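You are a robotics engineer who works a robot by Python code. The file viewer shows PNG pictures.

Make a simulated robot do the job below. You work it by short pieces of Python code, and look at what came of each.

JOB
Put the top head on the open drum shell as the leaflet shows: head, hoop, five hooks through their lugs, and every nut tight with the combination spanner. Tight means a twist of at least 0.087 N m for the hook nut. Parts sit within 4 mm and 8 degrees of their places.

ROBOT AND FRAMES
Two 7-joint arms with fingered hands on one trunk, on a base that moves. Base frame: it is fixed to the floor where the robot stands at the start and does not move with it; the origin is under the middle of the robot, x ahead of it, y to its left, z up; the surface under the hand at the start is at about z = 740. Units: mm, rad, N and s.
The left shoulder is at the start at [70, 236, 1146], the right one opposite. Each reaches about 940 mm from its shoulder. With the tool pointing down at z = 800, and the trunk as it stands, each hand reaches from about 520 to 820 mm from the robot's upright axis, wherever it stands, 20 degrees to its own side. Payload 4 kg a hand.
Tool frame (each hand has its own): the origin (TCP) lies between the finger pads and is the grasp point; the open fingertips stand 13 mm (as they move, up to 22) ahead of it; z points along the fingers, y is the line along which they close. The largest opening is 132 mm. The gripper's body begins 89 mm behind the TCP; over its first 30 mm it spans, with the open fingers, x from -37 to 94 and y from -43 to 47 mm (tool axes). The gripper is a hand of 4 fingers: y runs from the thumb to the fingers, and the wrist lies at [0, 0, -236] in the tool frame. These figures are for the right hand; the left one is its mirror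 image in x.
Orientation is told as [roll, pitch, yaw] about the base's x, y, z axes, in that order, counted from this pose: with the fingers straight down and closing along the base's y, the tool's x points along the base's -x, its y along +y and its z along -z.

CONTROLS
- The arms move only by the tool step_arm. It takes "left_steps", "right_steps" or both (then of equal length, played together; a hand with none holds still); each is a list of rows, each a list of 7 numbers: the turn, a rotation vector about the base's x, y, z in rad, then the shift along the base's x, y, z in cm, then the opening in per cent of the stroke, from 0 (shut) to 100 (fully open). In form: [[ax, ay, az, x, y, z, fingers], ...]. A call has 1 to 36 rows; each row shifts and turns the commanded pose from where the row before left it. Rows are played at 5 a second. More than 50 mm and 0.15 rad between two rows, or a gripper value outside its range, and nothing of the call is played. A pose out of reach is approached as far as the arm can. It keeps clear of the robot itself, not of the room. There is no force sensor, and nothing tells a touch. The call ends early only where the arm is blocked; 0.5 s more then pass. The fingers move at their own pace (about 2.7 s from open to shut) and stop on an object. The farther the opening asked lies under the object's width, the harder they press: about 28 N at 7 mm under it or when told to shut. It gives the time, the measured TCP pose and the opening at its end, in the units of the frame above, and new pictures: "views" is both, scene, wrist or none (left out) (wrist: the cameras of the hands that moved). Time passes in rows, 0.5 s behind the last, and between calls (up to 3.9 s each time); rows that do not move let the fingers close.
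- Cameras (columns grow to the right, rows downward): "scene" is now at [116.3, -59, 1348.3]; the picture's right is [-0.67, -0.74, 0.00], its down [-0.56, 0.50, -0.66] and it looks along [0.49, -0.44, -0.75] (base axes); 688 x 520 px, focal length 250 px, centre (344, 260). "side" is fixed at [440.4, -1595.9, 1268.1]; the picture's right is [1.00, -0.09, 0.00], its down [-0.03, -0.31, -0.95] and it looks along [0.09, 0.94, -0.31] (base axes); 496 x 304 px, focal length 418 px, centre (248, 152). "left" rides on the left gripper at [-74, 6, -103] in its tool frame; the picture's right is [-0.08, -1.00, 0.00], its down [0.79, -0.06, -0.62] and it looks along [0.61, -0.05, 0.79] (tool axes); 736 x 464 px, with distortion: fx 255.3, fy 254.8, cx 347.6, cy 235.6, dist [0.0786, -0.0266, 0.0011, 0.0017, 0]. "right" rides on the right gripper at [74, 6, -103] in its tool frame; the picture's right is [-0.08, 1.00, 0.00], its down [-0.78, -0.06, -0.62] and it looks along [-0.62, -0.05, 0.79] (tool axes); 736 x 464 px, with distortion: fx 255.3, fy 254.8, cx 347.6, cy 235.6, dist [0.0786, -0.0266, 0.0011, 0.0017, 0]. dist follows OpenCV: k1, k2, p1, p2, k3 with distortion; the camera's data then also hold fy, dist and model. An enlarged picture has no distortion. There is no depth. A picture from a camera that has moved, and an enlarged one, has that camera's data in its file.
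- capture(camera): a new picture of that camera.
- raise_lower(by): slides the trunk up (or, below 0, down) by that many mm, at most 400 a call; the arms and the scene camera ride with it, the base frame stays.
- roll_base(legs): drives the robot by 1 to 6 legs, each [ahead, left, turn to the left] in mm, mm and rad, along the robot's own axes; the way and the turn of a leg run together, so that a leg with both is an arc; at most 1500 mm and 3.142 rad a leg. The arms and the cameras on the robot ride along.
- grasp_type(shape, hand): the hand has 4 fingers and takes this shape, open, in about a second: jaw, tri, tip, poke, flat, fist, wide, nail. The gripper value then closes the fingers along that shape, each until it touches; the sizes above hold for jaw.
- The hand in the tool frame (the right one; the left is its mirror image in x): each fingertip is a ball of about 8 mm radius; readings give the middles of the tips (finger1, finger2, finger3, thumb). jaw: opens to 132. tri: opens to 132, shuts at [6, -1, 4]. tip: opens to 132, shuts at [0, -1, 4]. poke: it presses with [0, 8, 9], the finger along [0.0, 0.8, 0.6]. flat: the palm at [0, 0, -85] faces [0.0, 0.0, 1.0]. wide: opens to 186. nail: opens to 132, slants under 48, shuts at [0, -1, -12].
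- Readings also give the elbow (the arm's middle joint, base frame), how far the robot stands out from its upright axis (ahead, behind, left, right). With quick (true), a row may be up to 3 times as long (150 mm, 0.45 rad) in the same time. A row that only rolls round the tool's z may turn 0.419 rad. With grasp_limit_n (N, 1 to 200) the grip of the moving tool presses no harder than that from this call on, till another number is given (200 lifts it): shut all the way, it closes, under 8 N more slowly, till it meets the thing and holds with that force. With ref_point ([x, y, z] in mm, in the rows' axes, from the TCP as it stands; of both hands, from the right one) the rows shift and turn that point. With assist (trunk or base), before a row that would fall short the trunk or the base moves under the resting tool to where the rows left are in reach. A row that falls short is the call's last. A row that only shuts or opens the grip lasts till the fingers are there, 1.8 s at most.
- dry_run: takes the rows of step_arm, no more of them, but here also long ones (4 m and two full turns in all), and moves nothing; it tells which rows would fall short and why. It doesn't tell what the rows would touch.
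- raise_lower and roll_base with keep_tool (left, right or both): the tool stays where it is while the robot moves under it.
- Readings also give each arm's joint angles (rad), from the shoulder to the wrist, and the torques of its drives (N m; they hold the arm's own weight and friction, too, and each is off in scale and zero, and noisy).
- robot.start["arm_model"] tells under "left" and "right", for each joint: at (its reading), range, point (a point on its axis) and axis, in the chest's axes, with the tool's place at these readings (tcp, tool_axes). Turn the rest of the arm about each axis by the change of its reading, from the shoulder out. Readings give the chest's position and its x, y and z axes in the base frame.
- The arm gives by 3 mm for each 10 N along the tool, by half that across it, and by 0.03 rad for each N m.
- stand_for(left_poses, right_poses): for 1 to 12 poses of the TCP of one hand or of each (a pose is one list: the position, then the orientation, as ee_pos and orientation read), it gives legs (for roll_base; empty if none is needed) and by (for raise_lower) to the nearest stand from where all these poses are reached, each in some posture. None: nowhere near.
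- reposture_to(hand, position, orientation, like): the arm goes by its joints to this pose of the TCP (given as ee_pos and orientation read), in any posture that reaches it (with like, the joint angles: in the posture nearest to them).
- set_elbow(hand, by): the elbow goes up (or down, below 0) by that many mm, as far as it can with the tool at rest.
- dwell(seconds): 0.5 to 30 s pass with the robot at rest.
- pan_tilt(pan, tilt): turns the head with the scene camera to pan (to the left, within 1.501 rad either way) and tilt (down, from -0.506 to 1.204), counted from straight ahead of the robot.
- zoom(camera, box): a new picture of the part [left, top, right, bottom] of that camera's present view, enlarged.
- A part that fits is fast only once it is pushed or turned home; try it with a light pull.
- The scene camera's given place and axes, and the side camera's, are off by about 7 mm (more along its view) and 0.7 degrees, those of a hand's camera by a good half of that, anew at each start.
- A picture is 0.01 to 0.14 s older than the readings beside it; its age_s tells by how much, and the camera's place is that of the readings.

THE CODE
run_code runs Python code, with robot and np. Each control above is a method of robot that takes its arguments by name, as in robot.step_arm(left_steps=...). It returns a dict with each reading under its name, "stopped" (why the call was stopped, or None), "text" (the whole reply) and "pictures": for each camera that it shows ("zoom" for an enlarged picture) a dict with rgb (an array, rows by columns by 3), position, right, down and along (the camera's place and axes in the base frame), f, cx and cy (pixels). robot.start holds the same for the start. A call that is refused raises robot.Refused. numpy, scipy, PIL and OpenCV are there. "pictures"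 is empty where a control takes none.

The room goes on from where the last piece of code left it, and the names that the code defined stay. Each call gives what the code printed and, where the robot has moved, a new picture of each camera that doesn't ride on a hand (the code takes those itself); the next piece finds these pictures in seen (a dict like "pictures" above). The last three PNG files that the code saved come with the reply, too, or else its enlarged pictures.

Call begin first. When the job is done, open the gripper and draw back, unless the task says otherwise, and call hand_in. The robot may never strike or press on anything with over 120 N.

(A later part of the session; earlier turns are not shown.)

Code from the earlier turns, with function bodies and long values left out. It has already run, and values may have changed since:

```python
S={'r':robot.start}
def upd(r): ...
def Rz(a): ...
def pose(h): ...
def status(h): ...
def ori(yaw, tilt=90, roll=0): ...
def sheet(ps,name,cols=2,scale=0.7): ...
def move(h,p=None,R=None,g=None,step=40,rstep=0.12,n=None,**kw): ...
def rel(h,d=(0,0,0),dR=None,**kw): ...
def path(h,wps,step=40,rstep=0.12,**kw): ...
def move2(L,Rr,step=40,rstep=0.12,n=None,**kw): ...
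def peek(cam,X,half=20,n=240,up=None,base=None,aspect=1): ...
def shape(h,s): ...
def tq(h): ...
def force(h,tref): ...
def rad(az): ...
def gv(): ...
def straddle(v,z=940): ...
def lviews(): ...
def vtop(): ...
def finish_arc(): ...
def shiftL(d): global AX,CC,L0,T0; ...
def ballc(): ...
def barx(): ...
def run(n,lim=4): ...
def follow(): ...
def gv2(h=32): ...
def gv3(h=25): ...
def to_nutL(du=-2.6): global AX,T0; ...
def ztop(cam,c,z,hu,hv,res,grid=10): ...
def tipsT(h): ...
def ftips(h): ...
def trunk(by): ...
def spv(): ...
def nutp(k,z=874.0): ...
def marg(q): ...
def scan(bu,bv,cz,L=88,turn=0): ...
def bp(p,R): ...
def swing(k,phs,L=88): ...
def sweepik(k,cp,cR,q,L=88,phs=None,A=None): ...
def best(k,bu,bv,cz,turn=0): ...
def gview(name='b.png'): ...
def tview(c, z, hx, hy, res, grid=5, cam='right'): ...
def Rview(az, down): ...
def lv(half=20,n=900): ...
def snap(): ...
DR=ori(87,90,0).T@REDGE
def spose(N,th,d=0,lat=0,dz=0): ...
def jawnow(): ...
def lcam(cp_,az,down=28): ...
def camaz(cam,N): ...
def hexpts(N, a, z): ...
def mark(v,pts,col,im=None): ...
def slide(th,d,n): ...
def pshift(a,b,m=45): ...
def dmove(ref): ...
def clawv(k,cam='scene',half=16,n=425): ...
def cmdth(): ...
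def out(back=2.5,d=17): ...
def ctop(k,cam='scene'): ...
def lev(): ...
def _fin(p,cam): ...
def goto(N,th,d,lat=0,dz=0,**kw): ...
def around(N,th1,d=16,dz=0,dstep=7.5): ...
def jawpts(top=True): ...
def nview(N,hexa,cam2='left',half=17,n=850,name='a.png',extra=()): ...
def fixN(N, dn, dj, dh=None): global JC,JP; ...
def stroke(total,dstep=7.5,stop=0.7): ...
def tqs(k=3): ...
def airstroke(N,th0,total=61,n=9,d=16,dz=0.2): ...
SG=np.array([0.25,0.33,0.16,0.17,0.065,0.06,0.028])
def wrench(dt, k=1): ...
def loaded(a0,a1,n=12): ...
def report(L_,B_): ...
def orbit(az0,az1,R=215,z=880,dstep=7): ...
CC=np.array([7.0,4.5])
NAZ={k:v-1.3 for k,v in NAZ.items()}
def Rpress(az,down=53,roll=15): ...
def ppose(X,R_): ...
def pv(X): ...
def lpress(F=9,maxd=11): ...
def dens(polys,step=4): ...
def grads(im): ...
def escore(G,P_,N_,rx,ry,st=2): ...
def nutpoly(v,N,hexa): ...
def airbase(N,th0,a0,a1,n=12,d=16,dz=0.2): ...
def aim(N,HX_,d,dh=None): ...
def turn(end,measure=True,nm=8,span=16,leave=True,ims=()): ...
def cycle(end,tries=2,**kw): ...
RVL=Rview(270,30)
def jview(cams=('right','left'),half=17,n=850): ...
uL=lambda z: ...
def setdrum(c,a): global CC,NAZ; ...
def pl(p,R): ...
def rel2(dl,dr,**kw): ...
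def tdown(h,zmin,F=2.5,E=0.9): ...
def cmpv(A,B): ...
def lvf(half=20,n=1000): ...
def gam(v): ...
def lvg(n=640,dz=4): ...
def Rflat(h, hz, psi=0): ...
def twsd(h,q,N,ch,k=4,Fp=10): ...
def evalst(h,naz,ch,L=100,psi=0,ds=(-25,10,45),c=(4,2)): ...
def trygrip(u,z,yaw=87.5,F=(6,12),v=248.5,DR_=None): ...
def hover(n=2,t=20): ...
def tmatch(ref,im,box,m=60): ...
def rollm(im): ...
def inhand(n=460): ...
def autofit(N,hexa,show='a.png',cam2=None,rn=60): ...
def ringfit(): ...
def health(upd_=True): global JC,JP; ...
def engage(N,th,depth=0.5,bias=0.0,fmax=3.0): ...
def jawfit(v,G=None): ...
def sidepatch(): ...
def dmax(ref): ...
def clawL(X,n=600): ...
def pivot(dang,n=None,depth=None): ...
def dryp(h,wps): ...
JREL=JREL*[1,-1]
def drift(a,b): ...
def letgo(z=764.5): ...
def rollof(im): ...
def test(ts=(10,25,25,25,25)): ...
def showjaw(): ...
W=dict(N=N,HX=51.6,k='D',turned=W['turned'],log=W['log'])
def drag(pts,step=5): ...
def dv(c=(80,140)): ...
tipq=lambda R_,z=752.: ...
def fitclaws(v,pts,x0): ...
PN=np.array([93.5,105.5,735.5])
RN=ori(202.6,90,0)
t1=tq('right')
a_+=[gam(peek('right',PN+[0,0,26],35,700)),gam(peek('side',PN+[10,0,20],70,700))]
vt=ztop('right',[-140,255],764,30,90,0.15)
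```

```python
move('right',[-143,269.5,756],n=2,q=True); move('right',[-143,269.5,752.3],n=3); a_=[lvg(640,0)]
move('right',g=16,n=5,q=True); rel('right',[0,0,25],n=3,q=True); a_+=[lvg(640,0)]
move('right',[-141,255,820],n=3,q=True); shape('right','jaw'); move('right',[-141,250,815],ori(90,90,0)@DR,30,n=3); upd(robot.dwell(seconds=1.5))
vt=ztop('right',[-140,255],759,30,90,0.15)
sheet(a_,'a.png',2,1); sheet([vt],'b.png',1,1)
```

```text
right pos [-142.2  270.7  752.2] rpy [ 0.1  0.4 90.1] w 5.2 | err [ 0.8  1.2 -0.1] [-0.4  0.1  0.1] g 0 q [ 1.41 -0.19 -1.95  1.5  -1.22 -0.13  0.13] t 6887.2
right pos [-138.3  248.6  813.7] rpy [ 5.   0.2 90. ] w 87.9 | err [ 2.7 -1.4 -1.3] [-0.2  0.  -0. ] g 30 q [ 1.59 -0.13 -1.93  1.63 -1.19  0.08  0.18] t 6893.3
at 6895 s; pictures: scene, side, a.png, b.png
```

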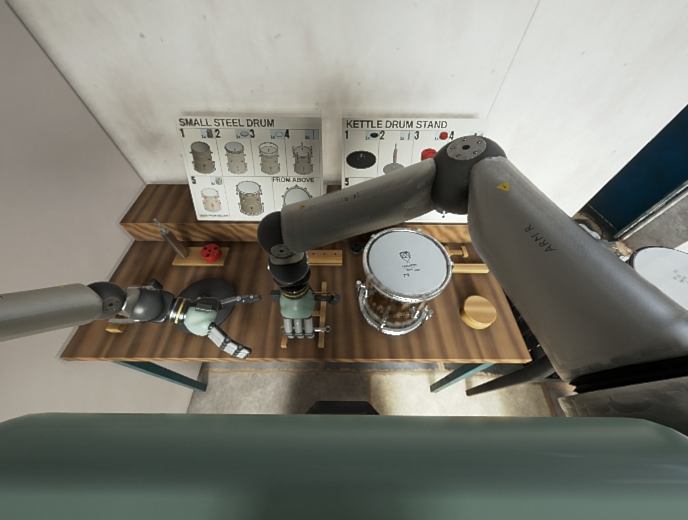

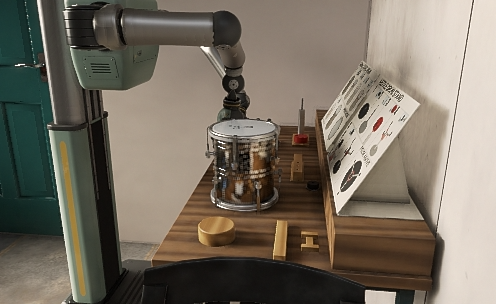

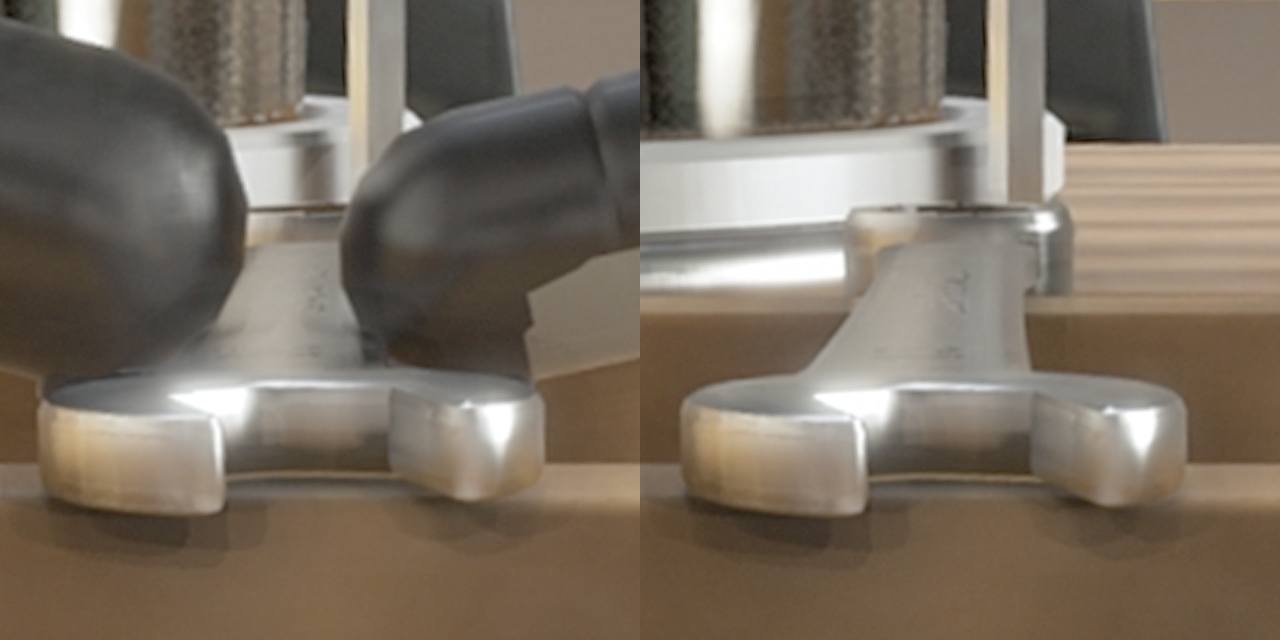

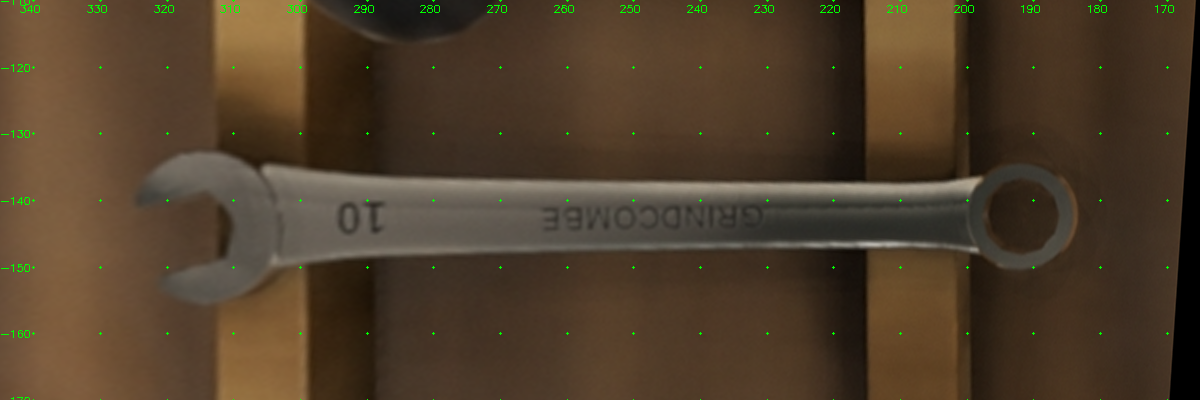

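```python
print(SG)
a_=trygrip(-143.5,763.4,89.5,F=(6,12),v=248); status('right')
rel('right',[0,0,4],n=3,q=True); a_+=[lvg(640,4)]
JC=np.array([67.75,1.5,-5.0]); JP=JREL+JC[:2]
rel('right',[0,0,6],n=2,q=True); health()
sheet(a_,'a.png',2,1)
```

```text
[0.25  0.33  0.16  0.17  0.065 0.06  0.028]
6 7.5 [757.9 759.  758.8 758.3]
12 7.5 [758.3 758.1 758.2 757.8]
right pos [-142.2  247.3  762.6] rpy [ 5.   0.3 89.4] w 7.5 | err [ 1.3 -0.7 -0.8] [-0.3  0.  -0.1] g 0 q [ 1.49 -0.15 -2.01  1.55 -1.13  0.02  0.14] t 6901.7
GRIP slip -1.5 (r 132 s 1.28) JC [66.2  2.1 -4.2] roll -1.3 (s 0.84) w 7.5
at 6903 s; pictures: scene, side, a.png
```

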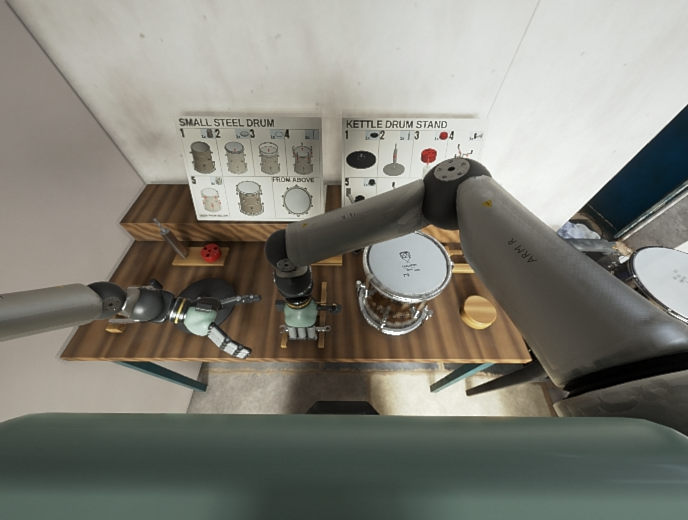

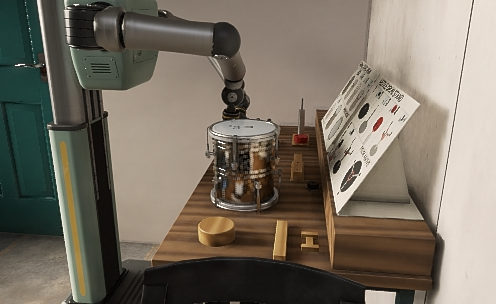

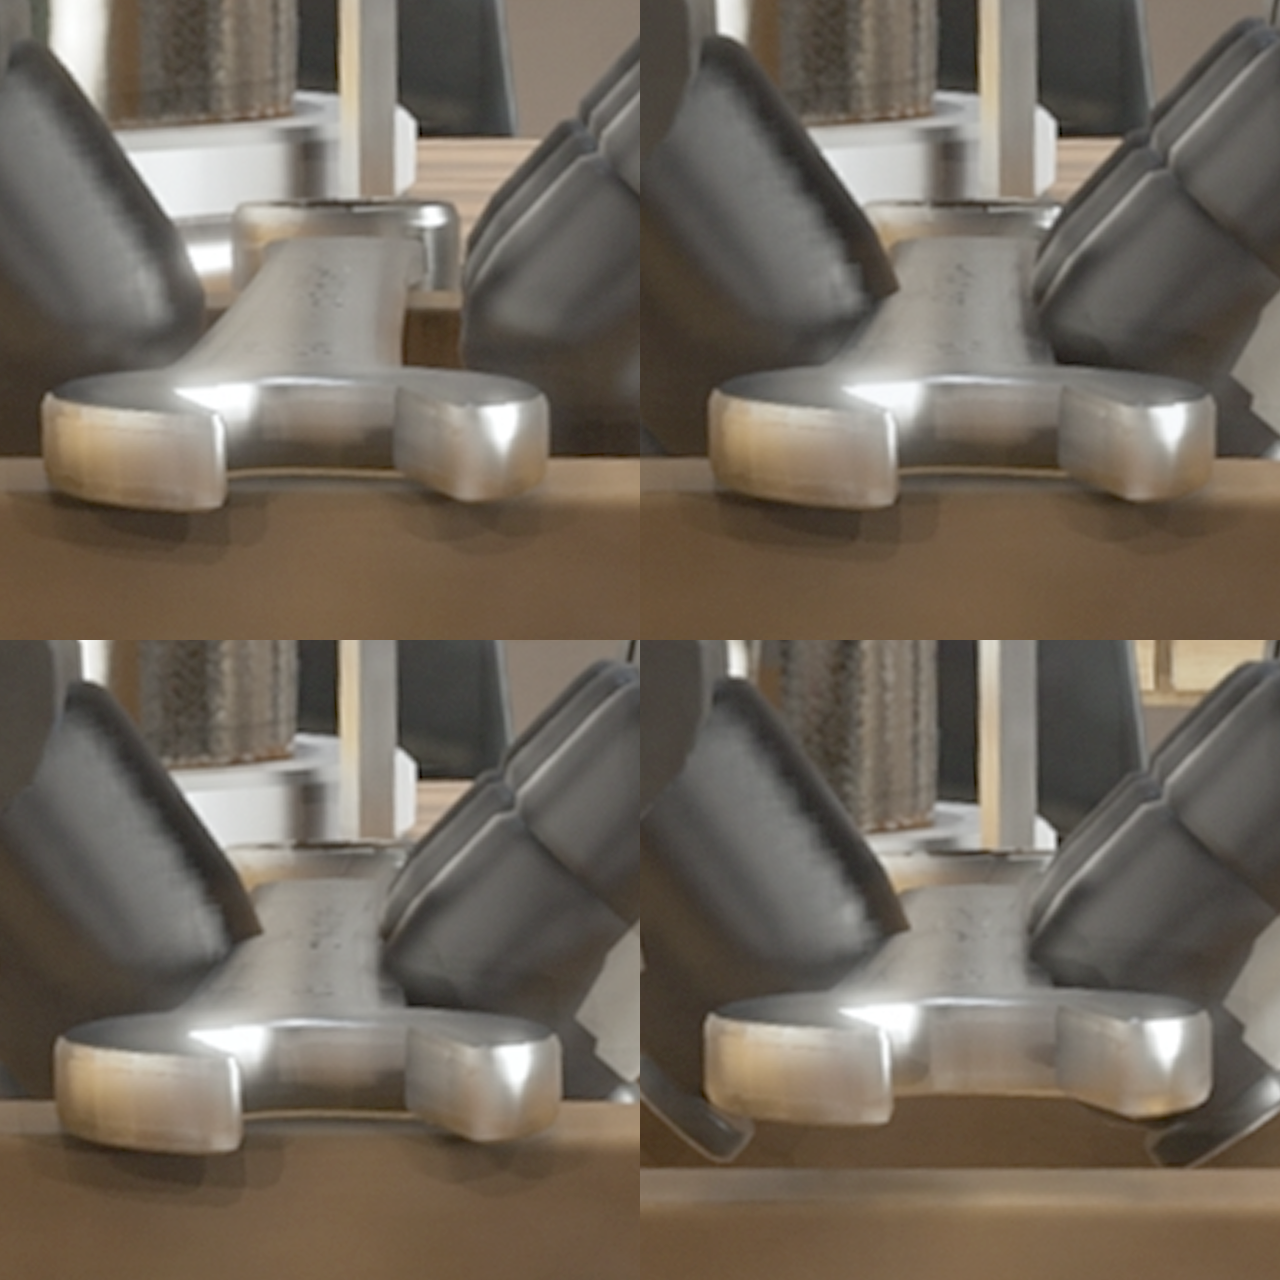

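```python
letgo(764.0)
a_=trygrip(-143.5,764.1,89.7,F=(6,12),v=246.8); status('right')
rel('right',[0,0,4],n=3,q=True); a_+=[lvg(640,4)]
rel('right',[0,0,6],n=2,q=True); health()
sheet(a_[2:],'a.png',2,1)
```

```text
6 6.8 [758.5 760.  757.6 758.1]
12 5.9 [758.8 760.  757.6 759. ]
right pos [-141.9  246.7  763.5] rpy [ 5.2  0.4 89.5] w 5.9 | err [ 1.6 -0.1 -0.6] [-0.4  0.2 -0.2] g 0 q [ 1.51 -0.15 -2.03  1.56 -1.11  0.03  0.15] t 6912.4
GRIP slip -0.3 (r 126 s 1.26) JC [67.5  2.2 -6. ] roll 0.5 (s 0.84) w 5.9
at 6914 s; pictures: scene, side, a.png
```

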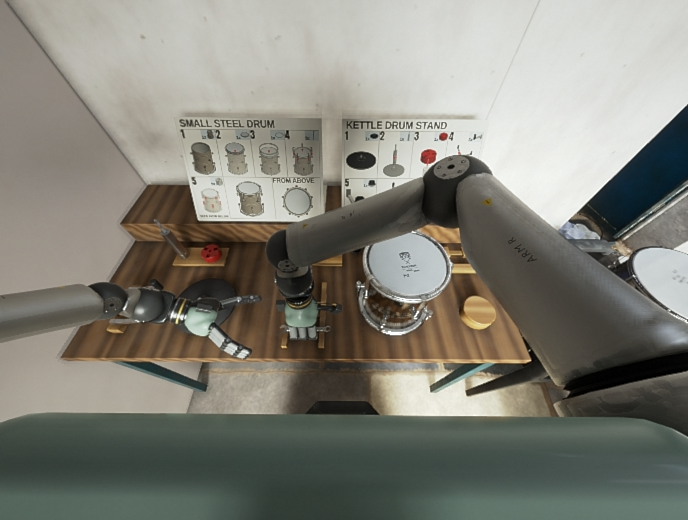

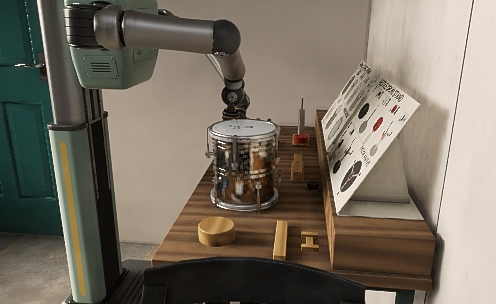

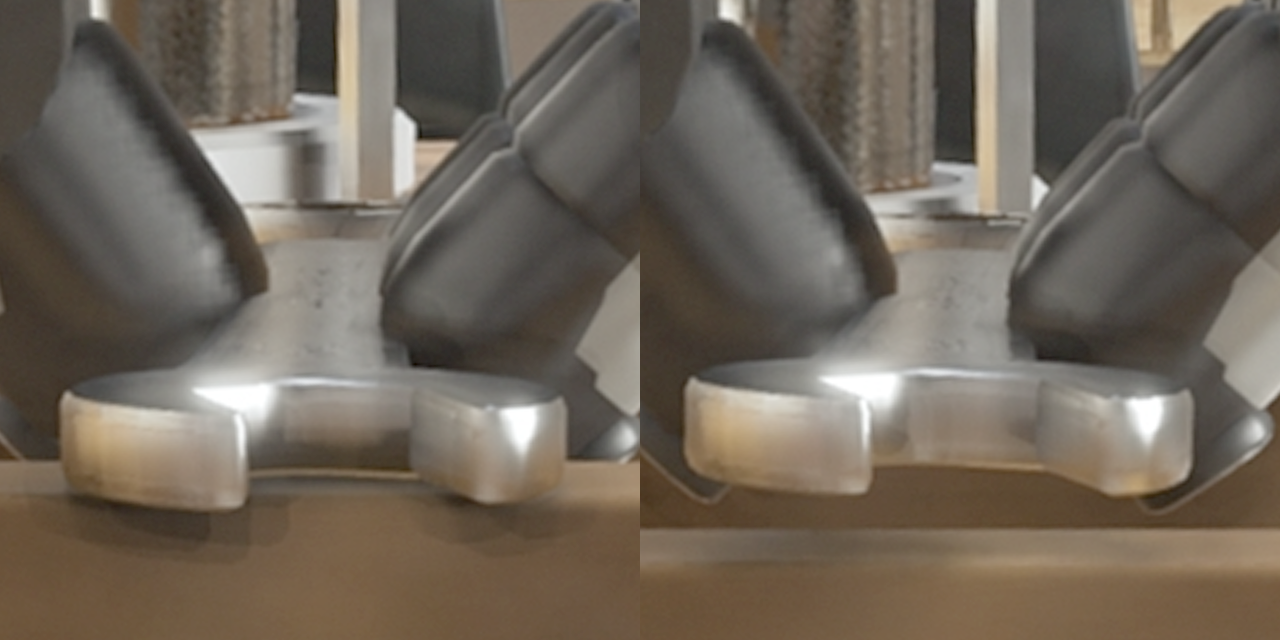

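```python
def goodgrip(z,u=-143.5,v=246.8,tries=4,first=True):
    for i in range(tries):
        if first or i: letgo(z+0.3)
        a_=trygrip(u,z,89.7,F=(6,12),v=v); rel('right',[0,0,4],n=3,q=True); im=lvg(640,4)
        rel('right',[0,0,6],n=2,q=True); s_,jz,rl=health(); print('z',round(z,2))
        if -5.6<=jz<=-4.4 and -2.6<=rl<=-0.7: return im,z
        z+=np.clip((jz+5.0)*0.45,-0.5,0.5)
    print('NO GOOD GRIP'); return im,z
im,ZG=goodgrip(763.6); sheet([im],'a.png',1,1); status('right')
```

```text
6 6.9 [758.6 758.1 759.3 756.9]
12 5.6 [758.5 758.  757.9 756.8]
GRIP slip -0.7 (r 130 s 1.25) JC [67.   2.3 -4.3] roll -1.2 (s 0.81) w 5.6
z 763.6
6 5.5 [758.3 758.4 759.3 758.2]
12 5.4 [759.7 758.4 758.9 758.2]
GRIP slip -1.0 (r 132 s 1.24) JC [66.7  2.6 -5. ] roll -0.8 (s 0.81) w 5.4
z 763.89
right pos [-142.7  246.2  773.7] rpy [ 5.1  0.2 89.4] w 5.4 | err [ 0.8 -0.6 -0.2] [-0.2  0.1 -0.3] g 0 q [ 1.52 -0.14 -2.    1.57 -1.13  0.03  0.15] t 6935.5
at 6935 s; pictures: scene, side, a.png
```

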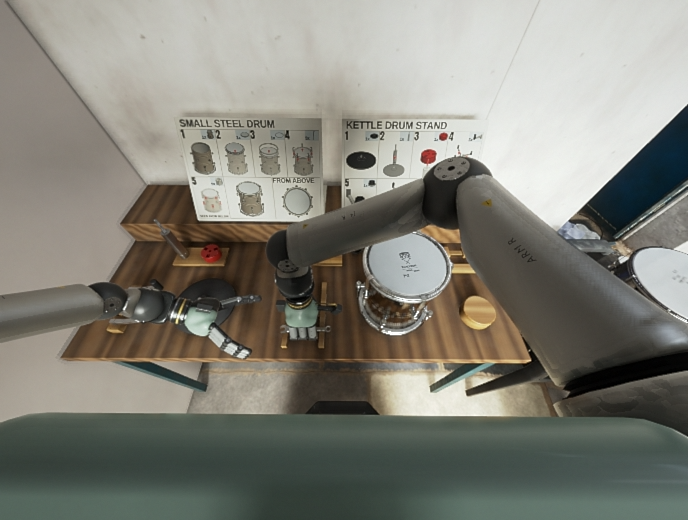

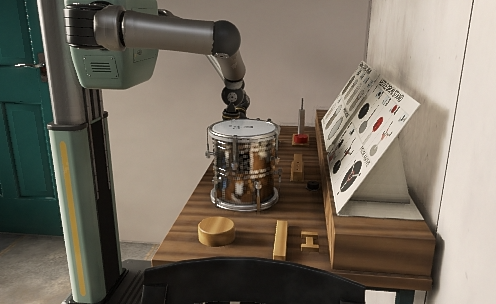

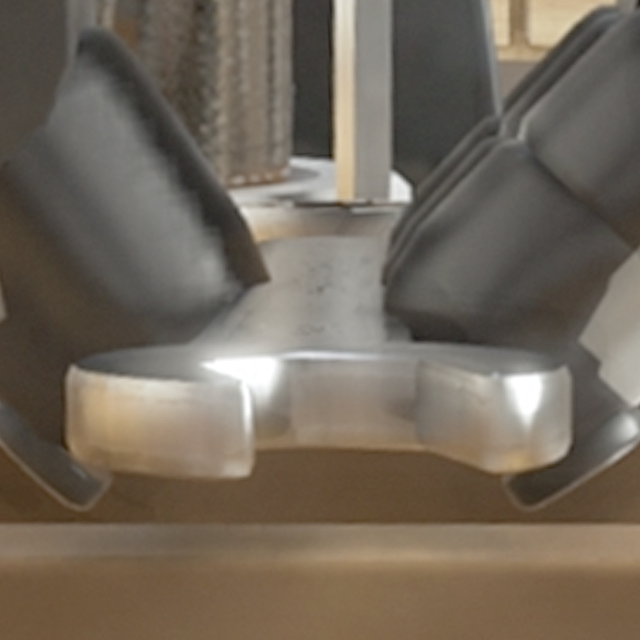

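```python
rel('right',[10,0,50],n=2,q=True)
move2(([-143,445,880],RVL),([-70,255,880],ori(100,90,0)@DR),q=True)
move2(([-80,470,1000],Rpress(-70)),([10,250,880],ori(150,90,0)@DR),q=True)
N=np.array([25.5,78.0,875.6]); HX=55.3
path('right',[([80,200,880],ori(200,90,0)@DR,None,None),(*spose(N,HX+180,26),None,None)],step=35)
move('left',[-50,285,1030],Rpress(-40))
health()
W=dict(N=N,HX=HX,k='D',turned=W['turned'],log=W['log']); CAM2='left'
ims=nview(N,W['HX'],cam2='left',half=22,n=800,name=None); print(camaz('right',N))
sheet(ims,'a.png',2,1)
```

```text
right pos [ 89.8 144.  880.6] rpy [   4.9   -0.2 -140. ] w 5.5 | err [ 0.  -0.2  0. ] [-0.1  0.2  0.1] g 0 q [ 1.84 -0.08 -2.25  1.21 -1.03  0.42 -2.51] t 6942.9
left pos [ -48.1  283.4 1031.1] rpy [-11.3  35.4 121.4] w 131.6 | err [ 1.9 -1.6  1.1] [ 0.3 -0.1  0.2] g 100 q [ 1.89  1.09 -1.71  2.48 -1.05 -0.22  0.42] t 6944.3
GRIP slip -0.8 (r 126 s 1.32) JC [67.   2.5 -5.3] roll -0.8 (s 0.68) w 5.5
jaw rel nut: along -25.8 lat -0.1 dz -0.3  jaw az 55.3 hex 55.3
45.25975073755795
at 6944 s; pictures: scene, side, a.png
```

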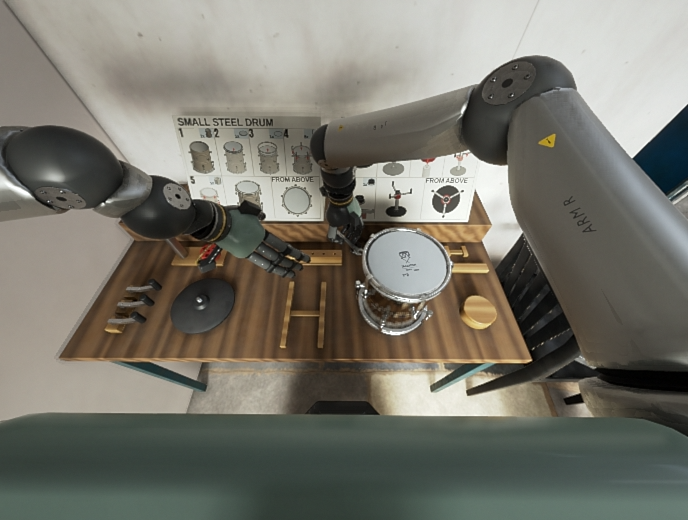

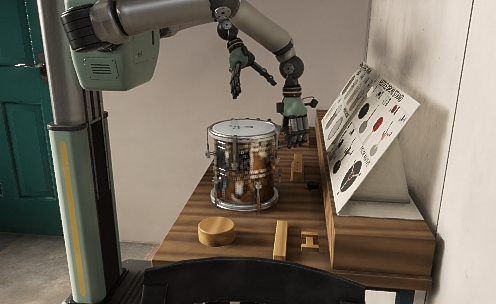

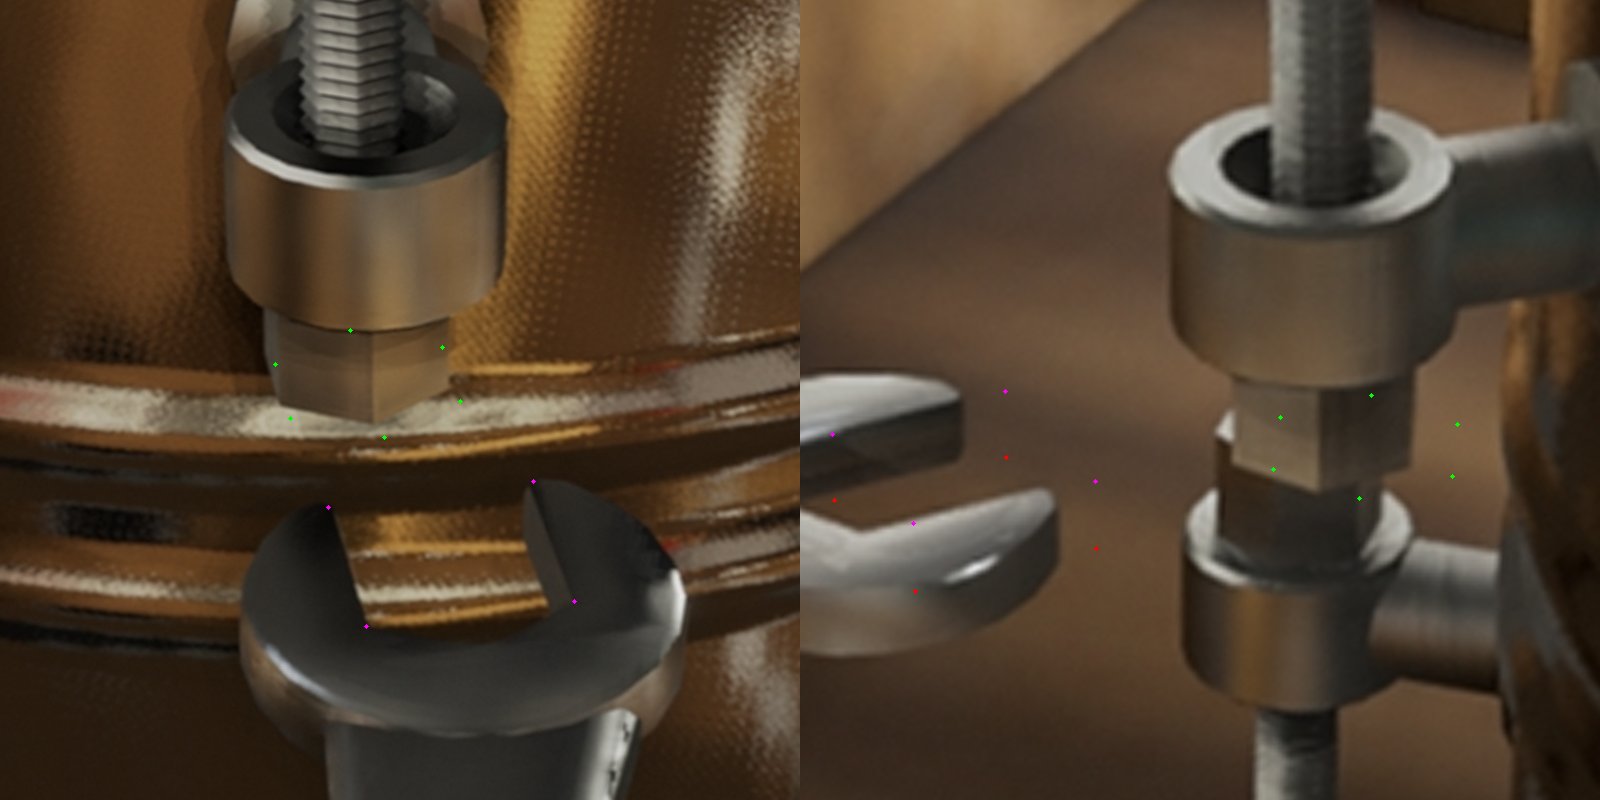

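```python
N_,f,ok=aim(N,W['HX'],17,dh=0.6); W['N']=N_
def baseline(N,HX_,n=12,st=1.5):
    goto(N,HX_+180-3,16,n=1); B_=[]
    for i in range(n+1): path('right',[(*spose(N,HX_+180+st*i,16),None,1)],q=True); B_.append(tq('right'))
    around(N,HX_+180,d=14); return np.array(B_)
BL=baseline(W['N'],W['HX'],10,1.5); print(BL[:,6].round(3))
N_,f,ok=aim(W['N'],W['HX'],13); W['N']=N_
print(engage(N_,W['HX']+180), S['r']['right_grip_width'], ringfit())
ims=nview(N_,W['HX'],cam2='left',n=700,name=None); sheet(ims,'a.png',2,1)
```

```text
fit jaw (0, 0) 1.13/0.40 roll -1.3 nut (-36, -18) 1.20/0.42 da 0
dN [ 0.7 -1.4  0.6] dJ [ 0. -0.  0.] JC [67.   2.5 -5.3] -> jaw rel nut [-17.7  -1.4  -0.6]
right pos [ 84.7 133.6 880.5] rpy [   5.    -0.3 -139.9] w 5.2 | err [ 0.8  0.5 -1. ] [-0.2  0.2  0.2] g 0 q [ 1.86 -0.05 -2.25  1.27 -1.04  0.4  -2.5 ] t 6952.6
[0.2  0.13 0.15 0.25 0.17 0.2  0.13 0.14 0.15 0.21 0.14]
fit jaw (26, 10) 1.11/0.38 roll -2.2 nut (12, -24) 1.24/0.39 da 0
dN [-1.5 -0.8  0. ] dJ [-0.  -1.  -0.4] JC [67.   1.5 -5.7] -> jaw rel nut [-14.8  -0.2  -0.4]
sight -11.9 halfway: push 0.1 side -0.2 drum 0.0
in: push 0.3 side -0.2 drum 0.0
True 3.8 (array([-56.661,   0.522]), 132, 1.2273018361122794)
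jaw rel nut: along -0.5 lat 0.0 dz 0.0  jaw az 55.3 hex 55.3
at 6959 s; pictures: scene, side, a.png
```

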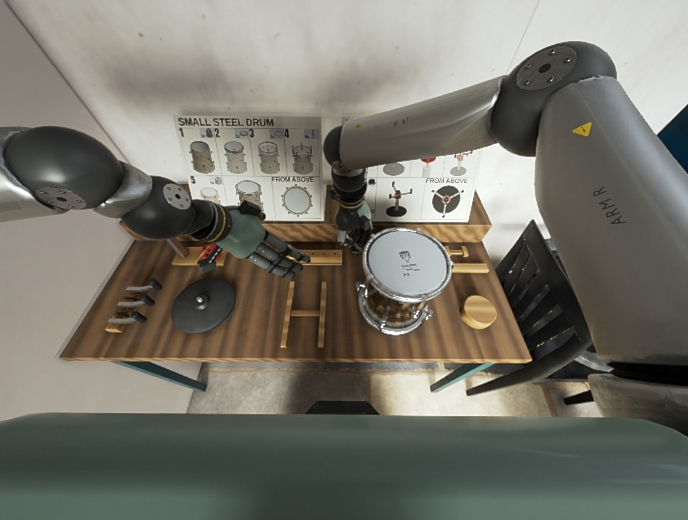

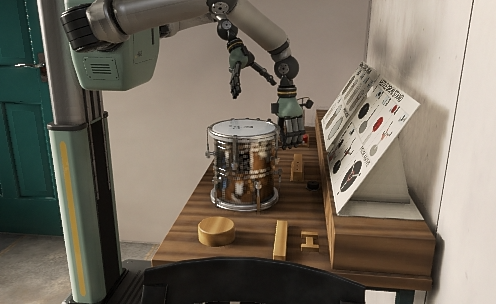

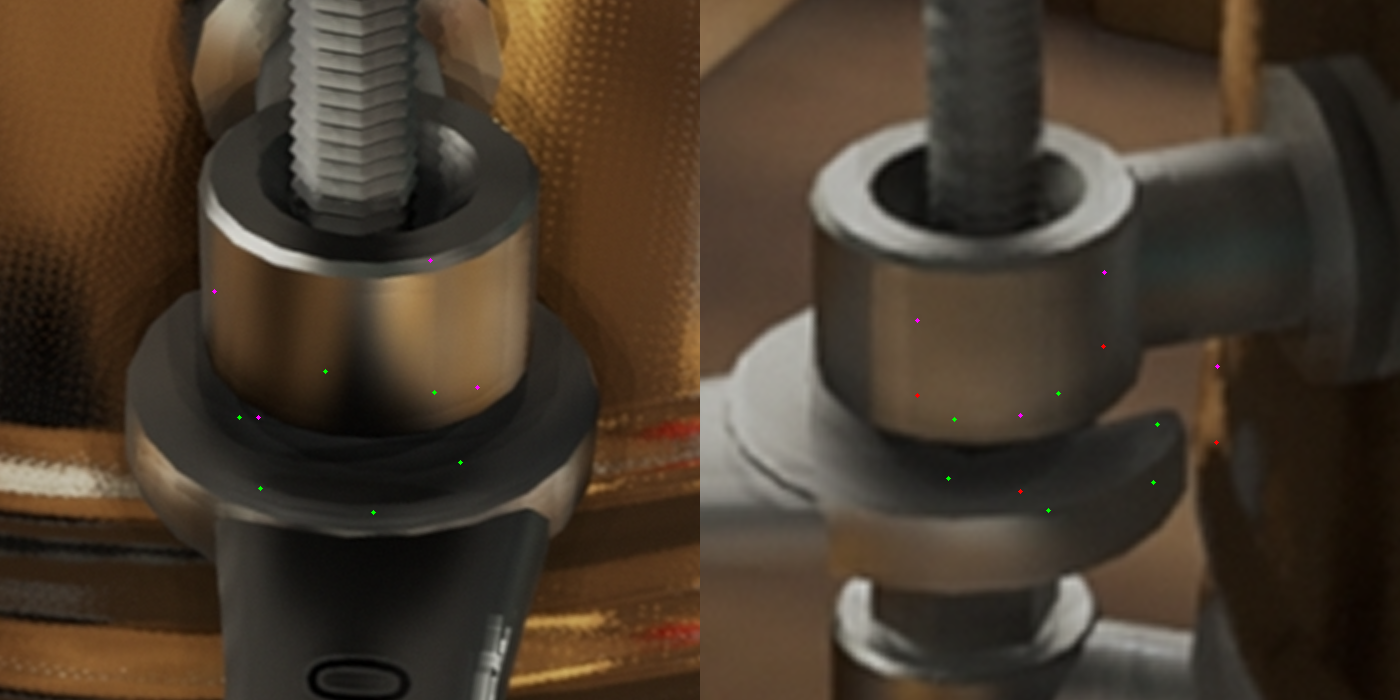

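```python
SINK=0.7; ref=sidepatch(); LS=[tq('right')]; R0_=ringfit()[0]; IMS=[]
def slowstep(n,st=1.5,lim=0.2,dl=1.6):
    for i in range(n):
        pivot(st,n=1); LS.append(tq('right')); k=min(len(LS)-1,len(BL)-1); w,sd=wrench(LS[-1]-BL[k],0.5); rf=ringfit()
        print('%.1f deg: q7 %.3f twist %.3f F(lat) %.1f ring'%(st*(len(LS)-1),LS[-1][6]-BL[:,6].mean(),w[5],w[:3]@rad(cmdth()-90)),(rf[0]-R0_).round(1),rf[1],'w',S['r']['right_grip_width'],'drum %.1f'%dmax(ref)[0])
        IMS.append(peek('left',W['N']+[6,6,0],24,500)['rgb'])
        if abs((rf[0]-R0_)[1])>dl or np.mean([l[6] for l in LS[-2:]])-BL[:,6].mean()>lim+0.05 : print('STOP'); break
slowstep(4)
p_,yw=lev()
sheet(IMS[-4:]+[peek('right',p_+Rz(yw)@[10,0,-5],45,500),peek('left',p_,50,500)],'a.png',3,1)
```

```text
1.5 deg: q7 0.080 twist -0.103 F(lat) 0.4 ring [ 0.2 -0.3] 132 w 3.4 drum 0.0
3.0 deg: q7 0.070 twist -0.056 F(lat) 0.2 ring [ 0.2 -0.1] 126 w 3.4 drum 0.0
4.5 deg: q7 0.060 twist 0.049 F(lat) 0.3 ring [ 0.1 -0.2] 132 w 3.4 drum 0.0
6.0 deg: q7 0.040 twist -0.017 F(lat) 0.4 ring [-0. -0.] 132 w 3.5 drum 0.0
at 6961 s; pictures: scene, side, a.png
```

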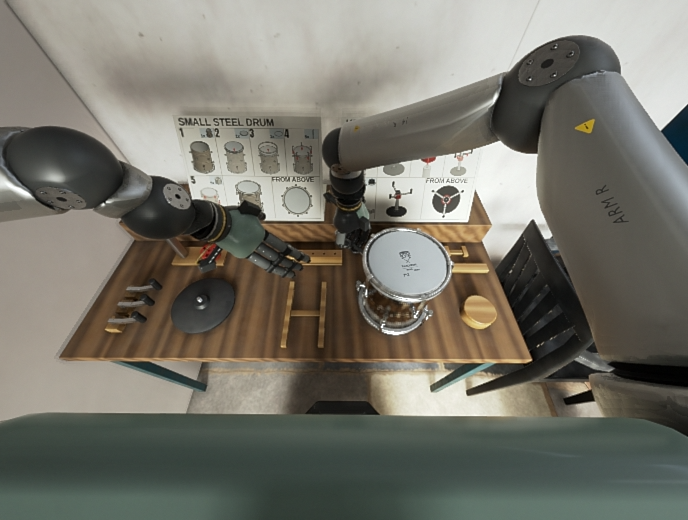

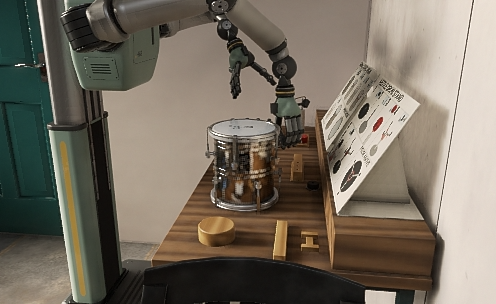

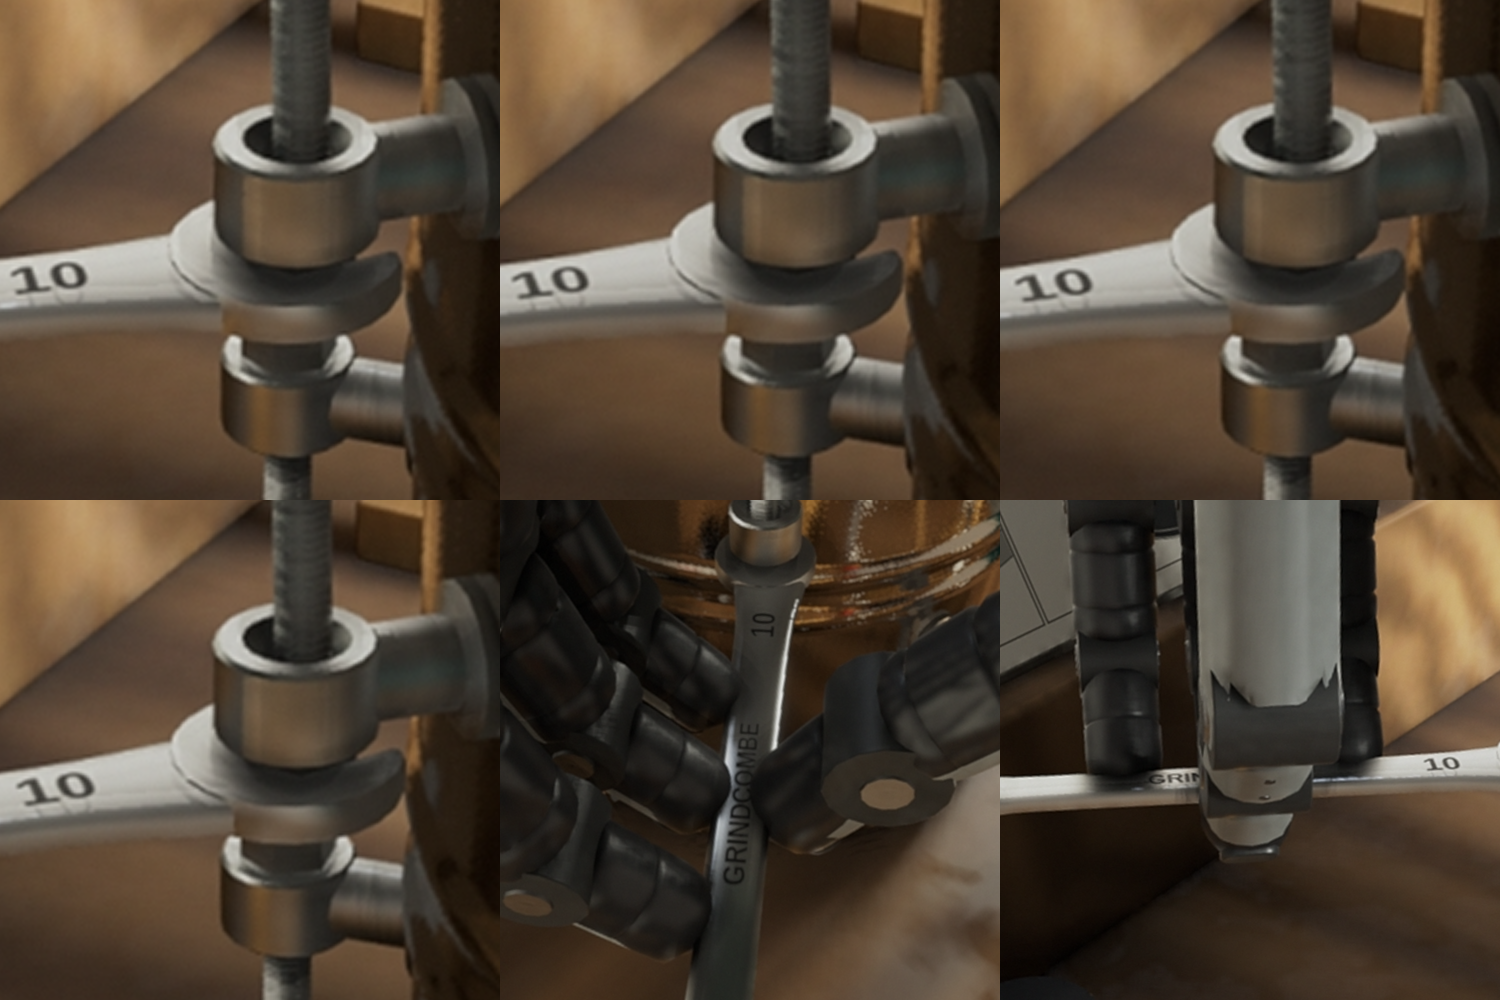

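```python
def slowstep(n,st=1.5,lim=0.2,dl=1.6):
    for i in range(n):
        pivot(st,n=1); LS.append(tq('right')); DEG[0]+=st; k=min(len(LS)-1,len(BL)-1); b=BL[k].copy(); b[4:]=BL[:,4:].mean(0); w,sd=wrench(LS[-1]-b,0.7); rf=ringfit(); TWS.append(w[5])
        print('%.1f deg: q7 %.3f twist %.3f F(lat) %.1f ring'%(DEG[0],LS[-1][6]-BL[:,6].mean(),w[5],w[:3]@rad(cmdth()-90)),(rf[0]-R0_).round(1),rf[1],'w',S['r']['right_grip_width'],'drum %.1f'%dmax(ref)[0],'z',pose('right')[0][2].round(1),'q7',round(S['r']['right_joint angles'][6],2) if 'right_joint angles' in S['r'] else '')
        IMS.append(peek('left',W['N']+[6,6,0],24,500)['rgb'])
        if abs((rf[0]-R0_)[1])>dl or np.mean(TWS[-2:])>lim: print('STOP'); break
DEG=[6.0]; TWS=[0]
slowstep(4)
p_,yw=lev()
sheet(IMS[-4:]+[peek('right',p_+Rz(yw)@[10,0,-5],45,500),peek('left',p_,50,500)],'a.png',3,1)
```

```text
7.5 deg: q7 0.040 twist 0.040 F(lat) 1.0 ring [0.1 0.2] 132 w 3.8 drum 0.0 z 880.6 q7 -2.57
9.0 deg: q7 0.000 twist 0.026 F(lat) 0.4 ring [0.2 0.1] 132 w 3.9 drum 0.0 z 880.0 q7 -2.59
10.5 deg: q7 -0.020 twist 0.070 F(lat) 0.4 ring [0.3 0.3] 130 w 4.0 drum 0.0 z 881.1 q7 -2.61
12.0 deg: q7 0.060 twist -0.045 F(lat) 0.0 ring [0.3 0.3] 126 w 4.0 drum 0.0 z 881.1 q7 -2.62
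at 6963 s; pictures: scene, side, a.png
```

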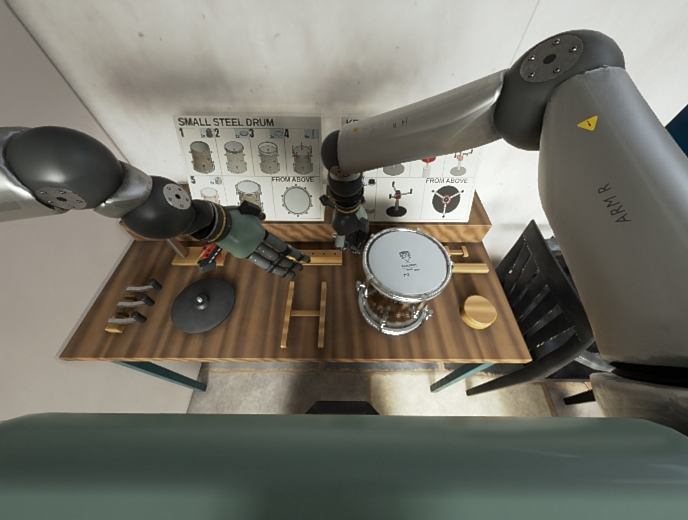

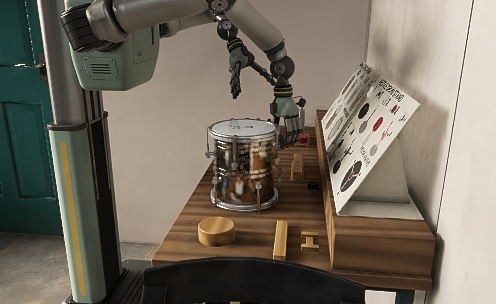

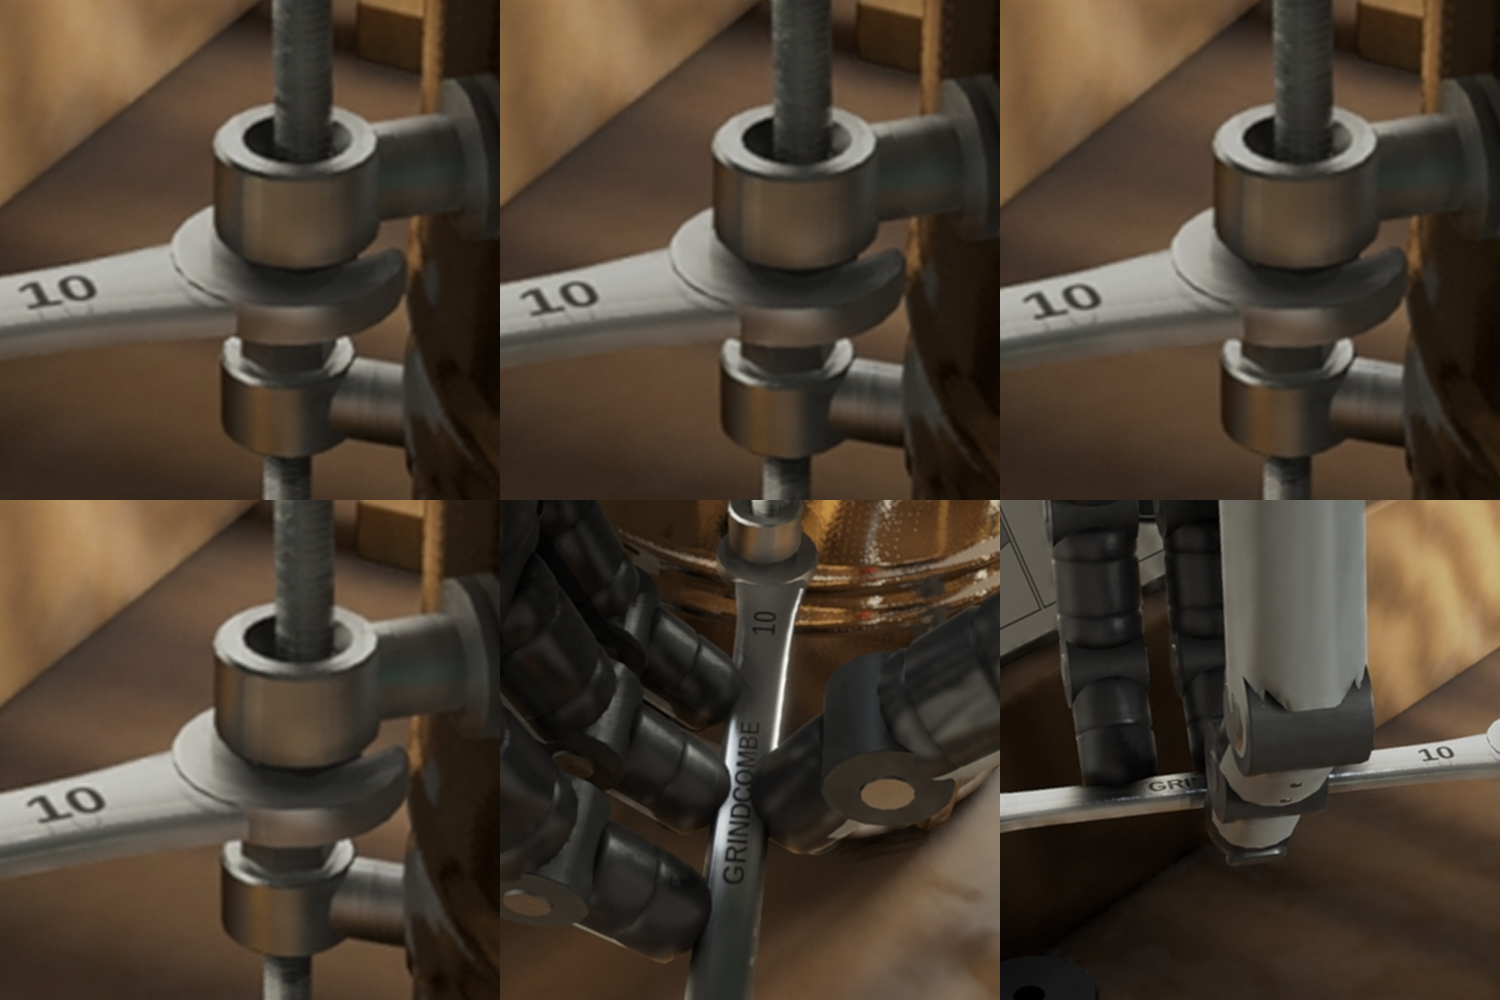

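```python
slowstep(7,st=2.5)
p_,yw=lev()
XD=np.r_[CC,962.5]+rad(NAZ['D'])*99
sheet(IMS[-4:]+[peek('right',p_+Rz(yw)@[10,0,-5],45,500),peek('left',XD+[2,2,-6],18,500)],'a.png',3,1)
```

```text
14.5 deg: q7 -0.110 twist 0.092 F(lat) -0.3 ring [0.3 1.1] 126 w 4.0 drum 0.0 z 880.8 q7 -2.65
17.0 deg: q7 -0.040 twist 0.057 F(lat) 0.2 ring [0.3 0.7] 126 w 4.0 drum 0.0 z 880.5 q7 -2.68
19.5 deg: q7 -0.030 twist 0.048 F(lat) 0.4 ring [0.2 0.9] 126 w 4.0 drum 0.0 z 880.2 q7 -2.72
22.0 deg: q7 -0.070 twist 0.105 F(lat) 0.7 ring [0.1 0.7] 126 w 3.9 drum 0.0 z 881.2 q7 -2.74
24.5 deg: q7 -0.050 twist 0.067 F(lat) 0.5 ring [0.1 0.7] 126 w 3.9 drum 0.0 z 880.6 q7 -2.77
27.0 deg: q7 0.030 twist 0.006 F(lat) 0.9 ring [0.1 1.1] 126 w 3.9 drum 0.0 z 881.1 q7 -2.81
29.5 deg: q7 0.060 twist -0.009 F(lat) 1.1 ring [0.  0.8] 128 w 3.9 drum 0.0 z 880.6 q7 -2.84
at 6967 s; pictures: scene, side, a.png
```

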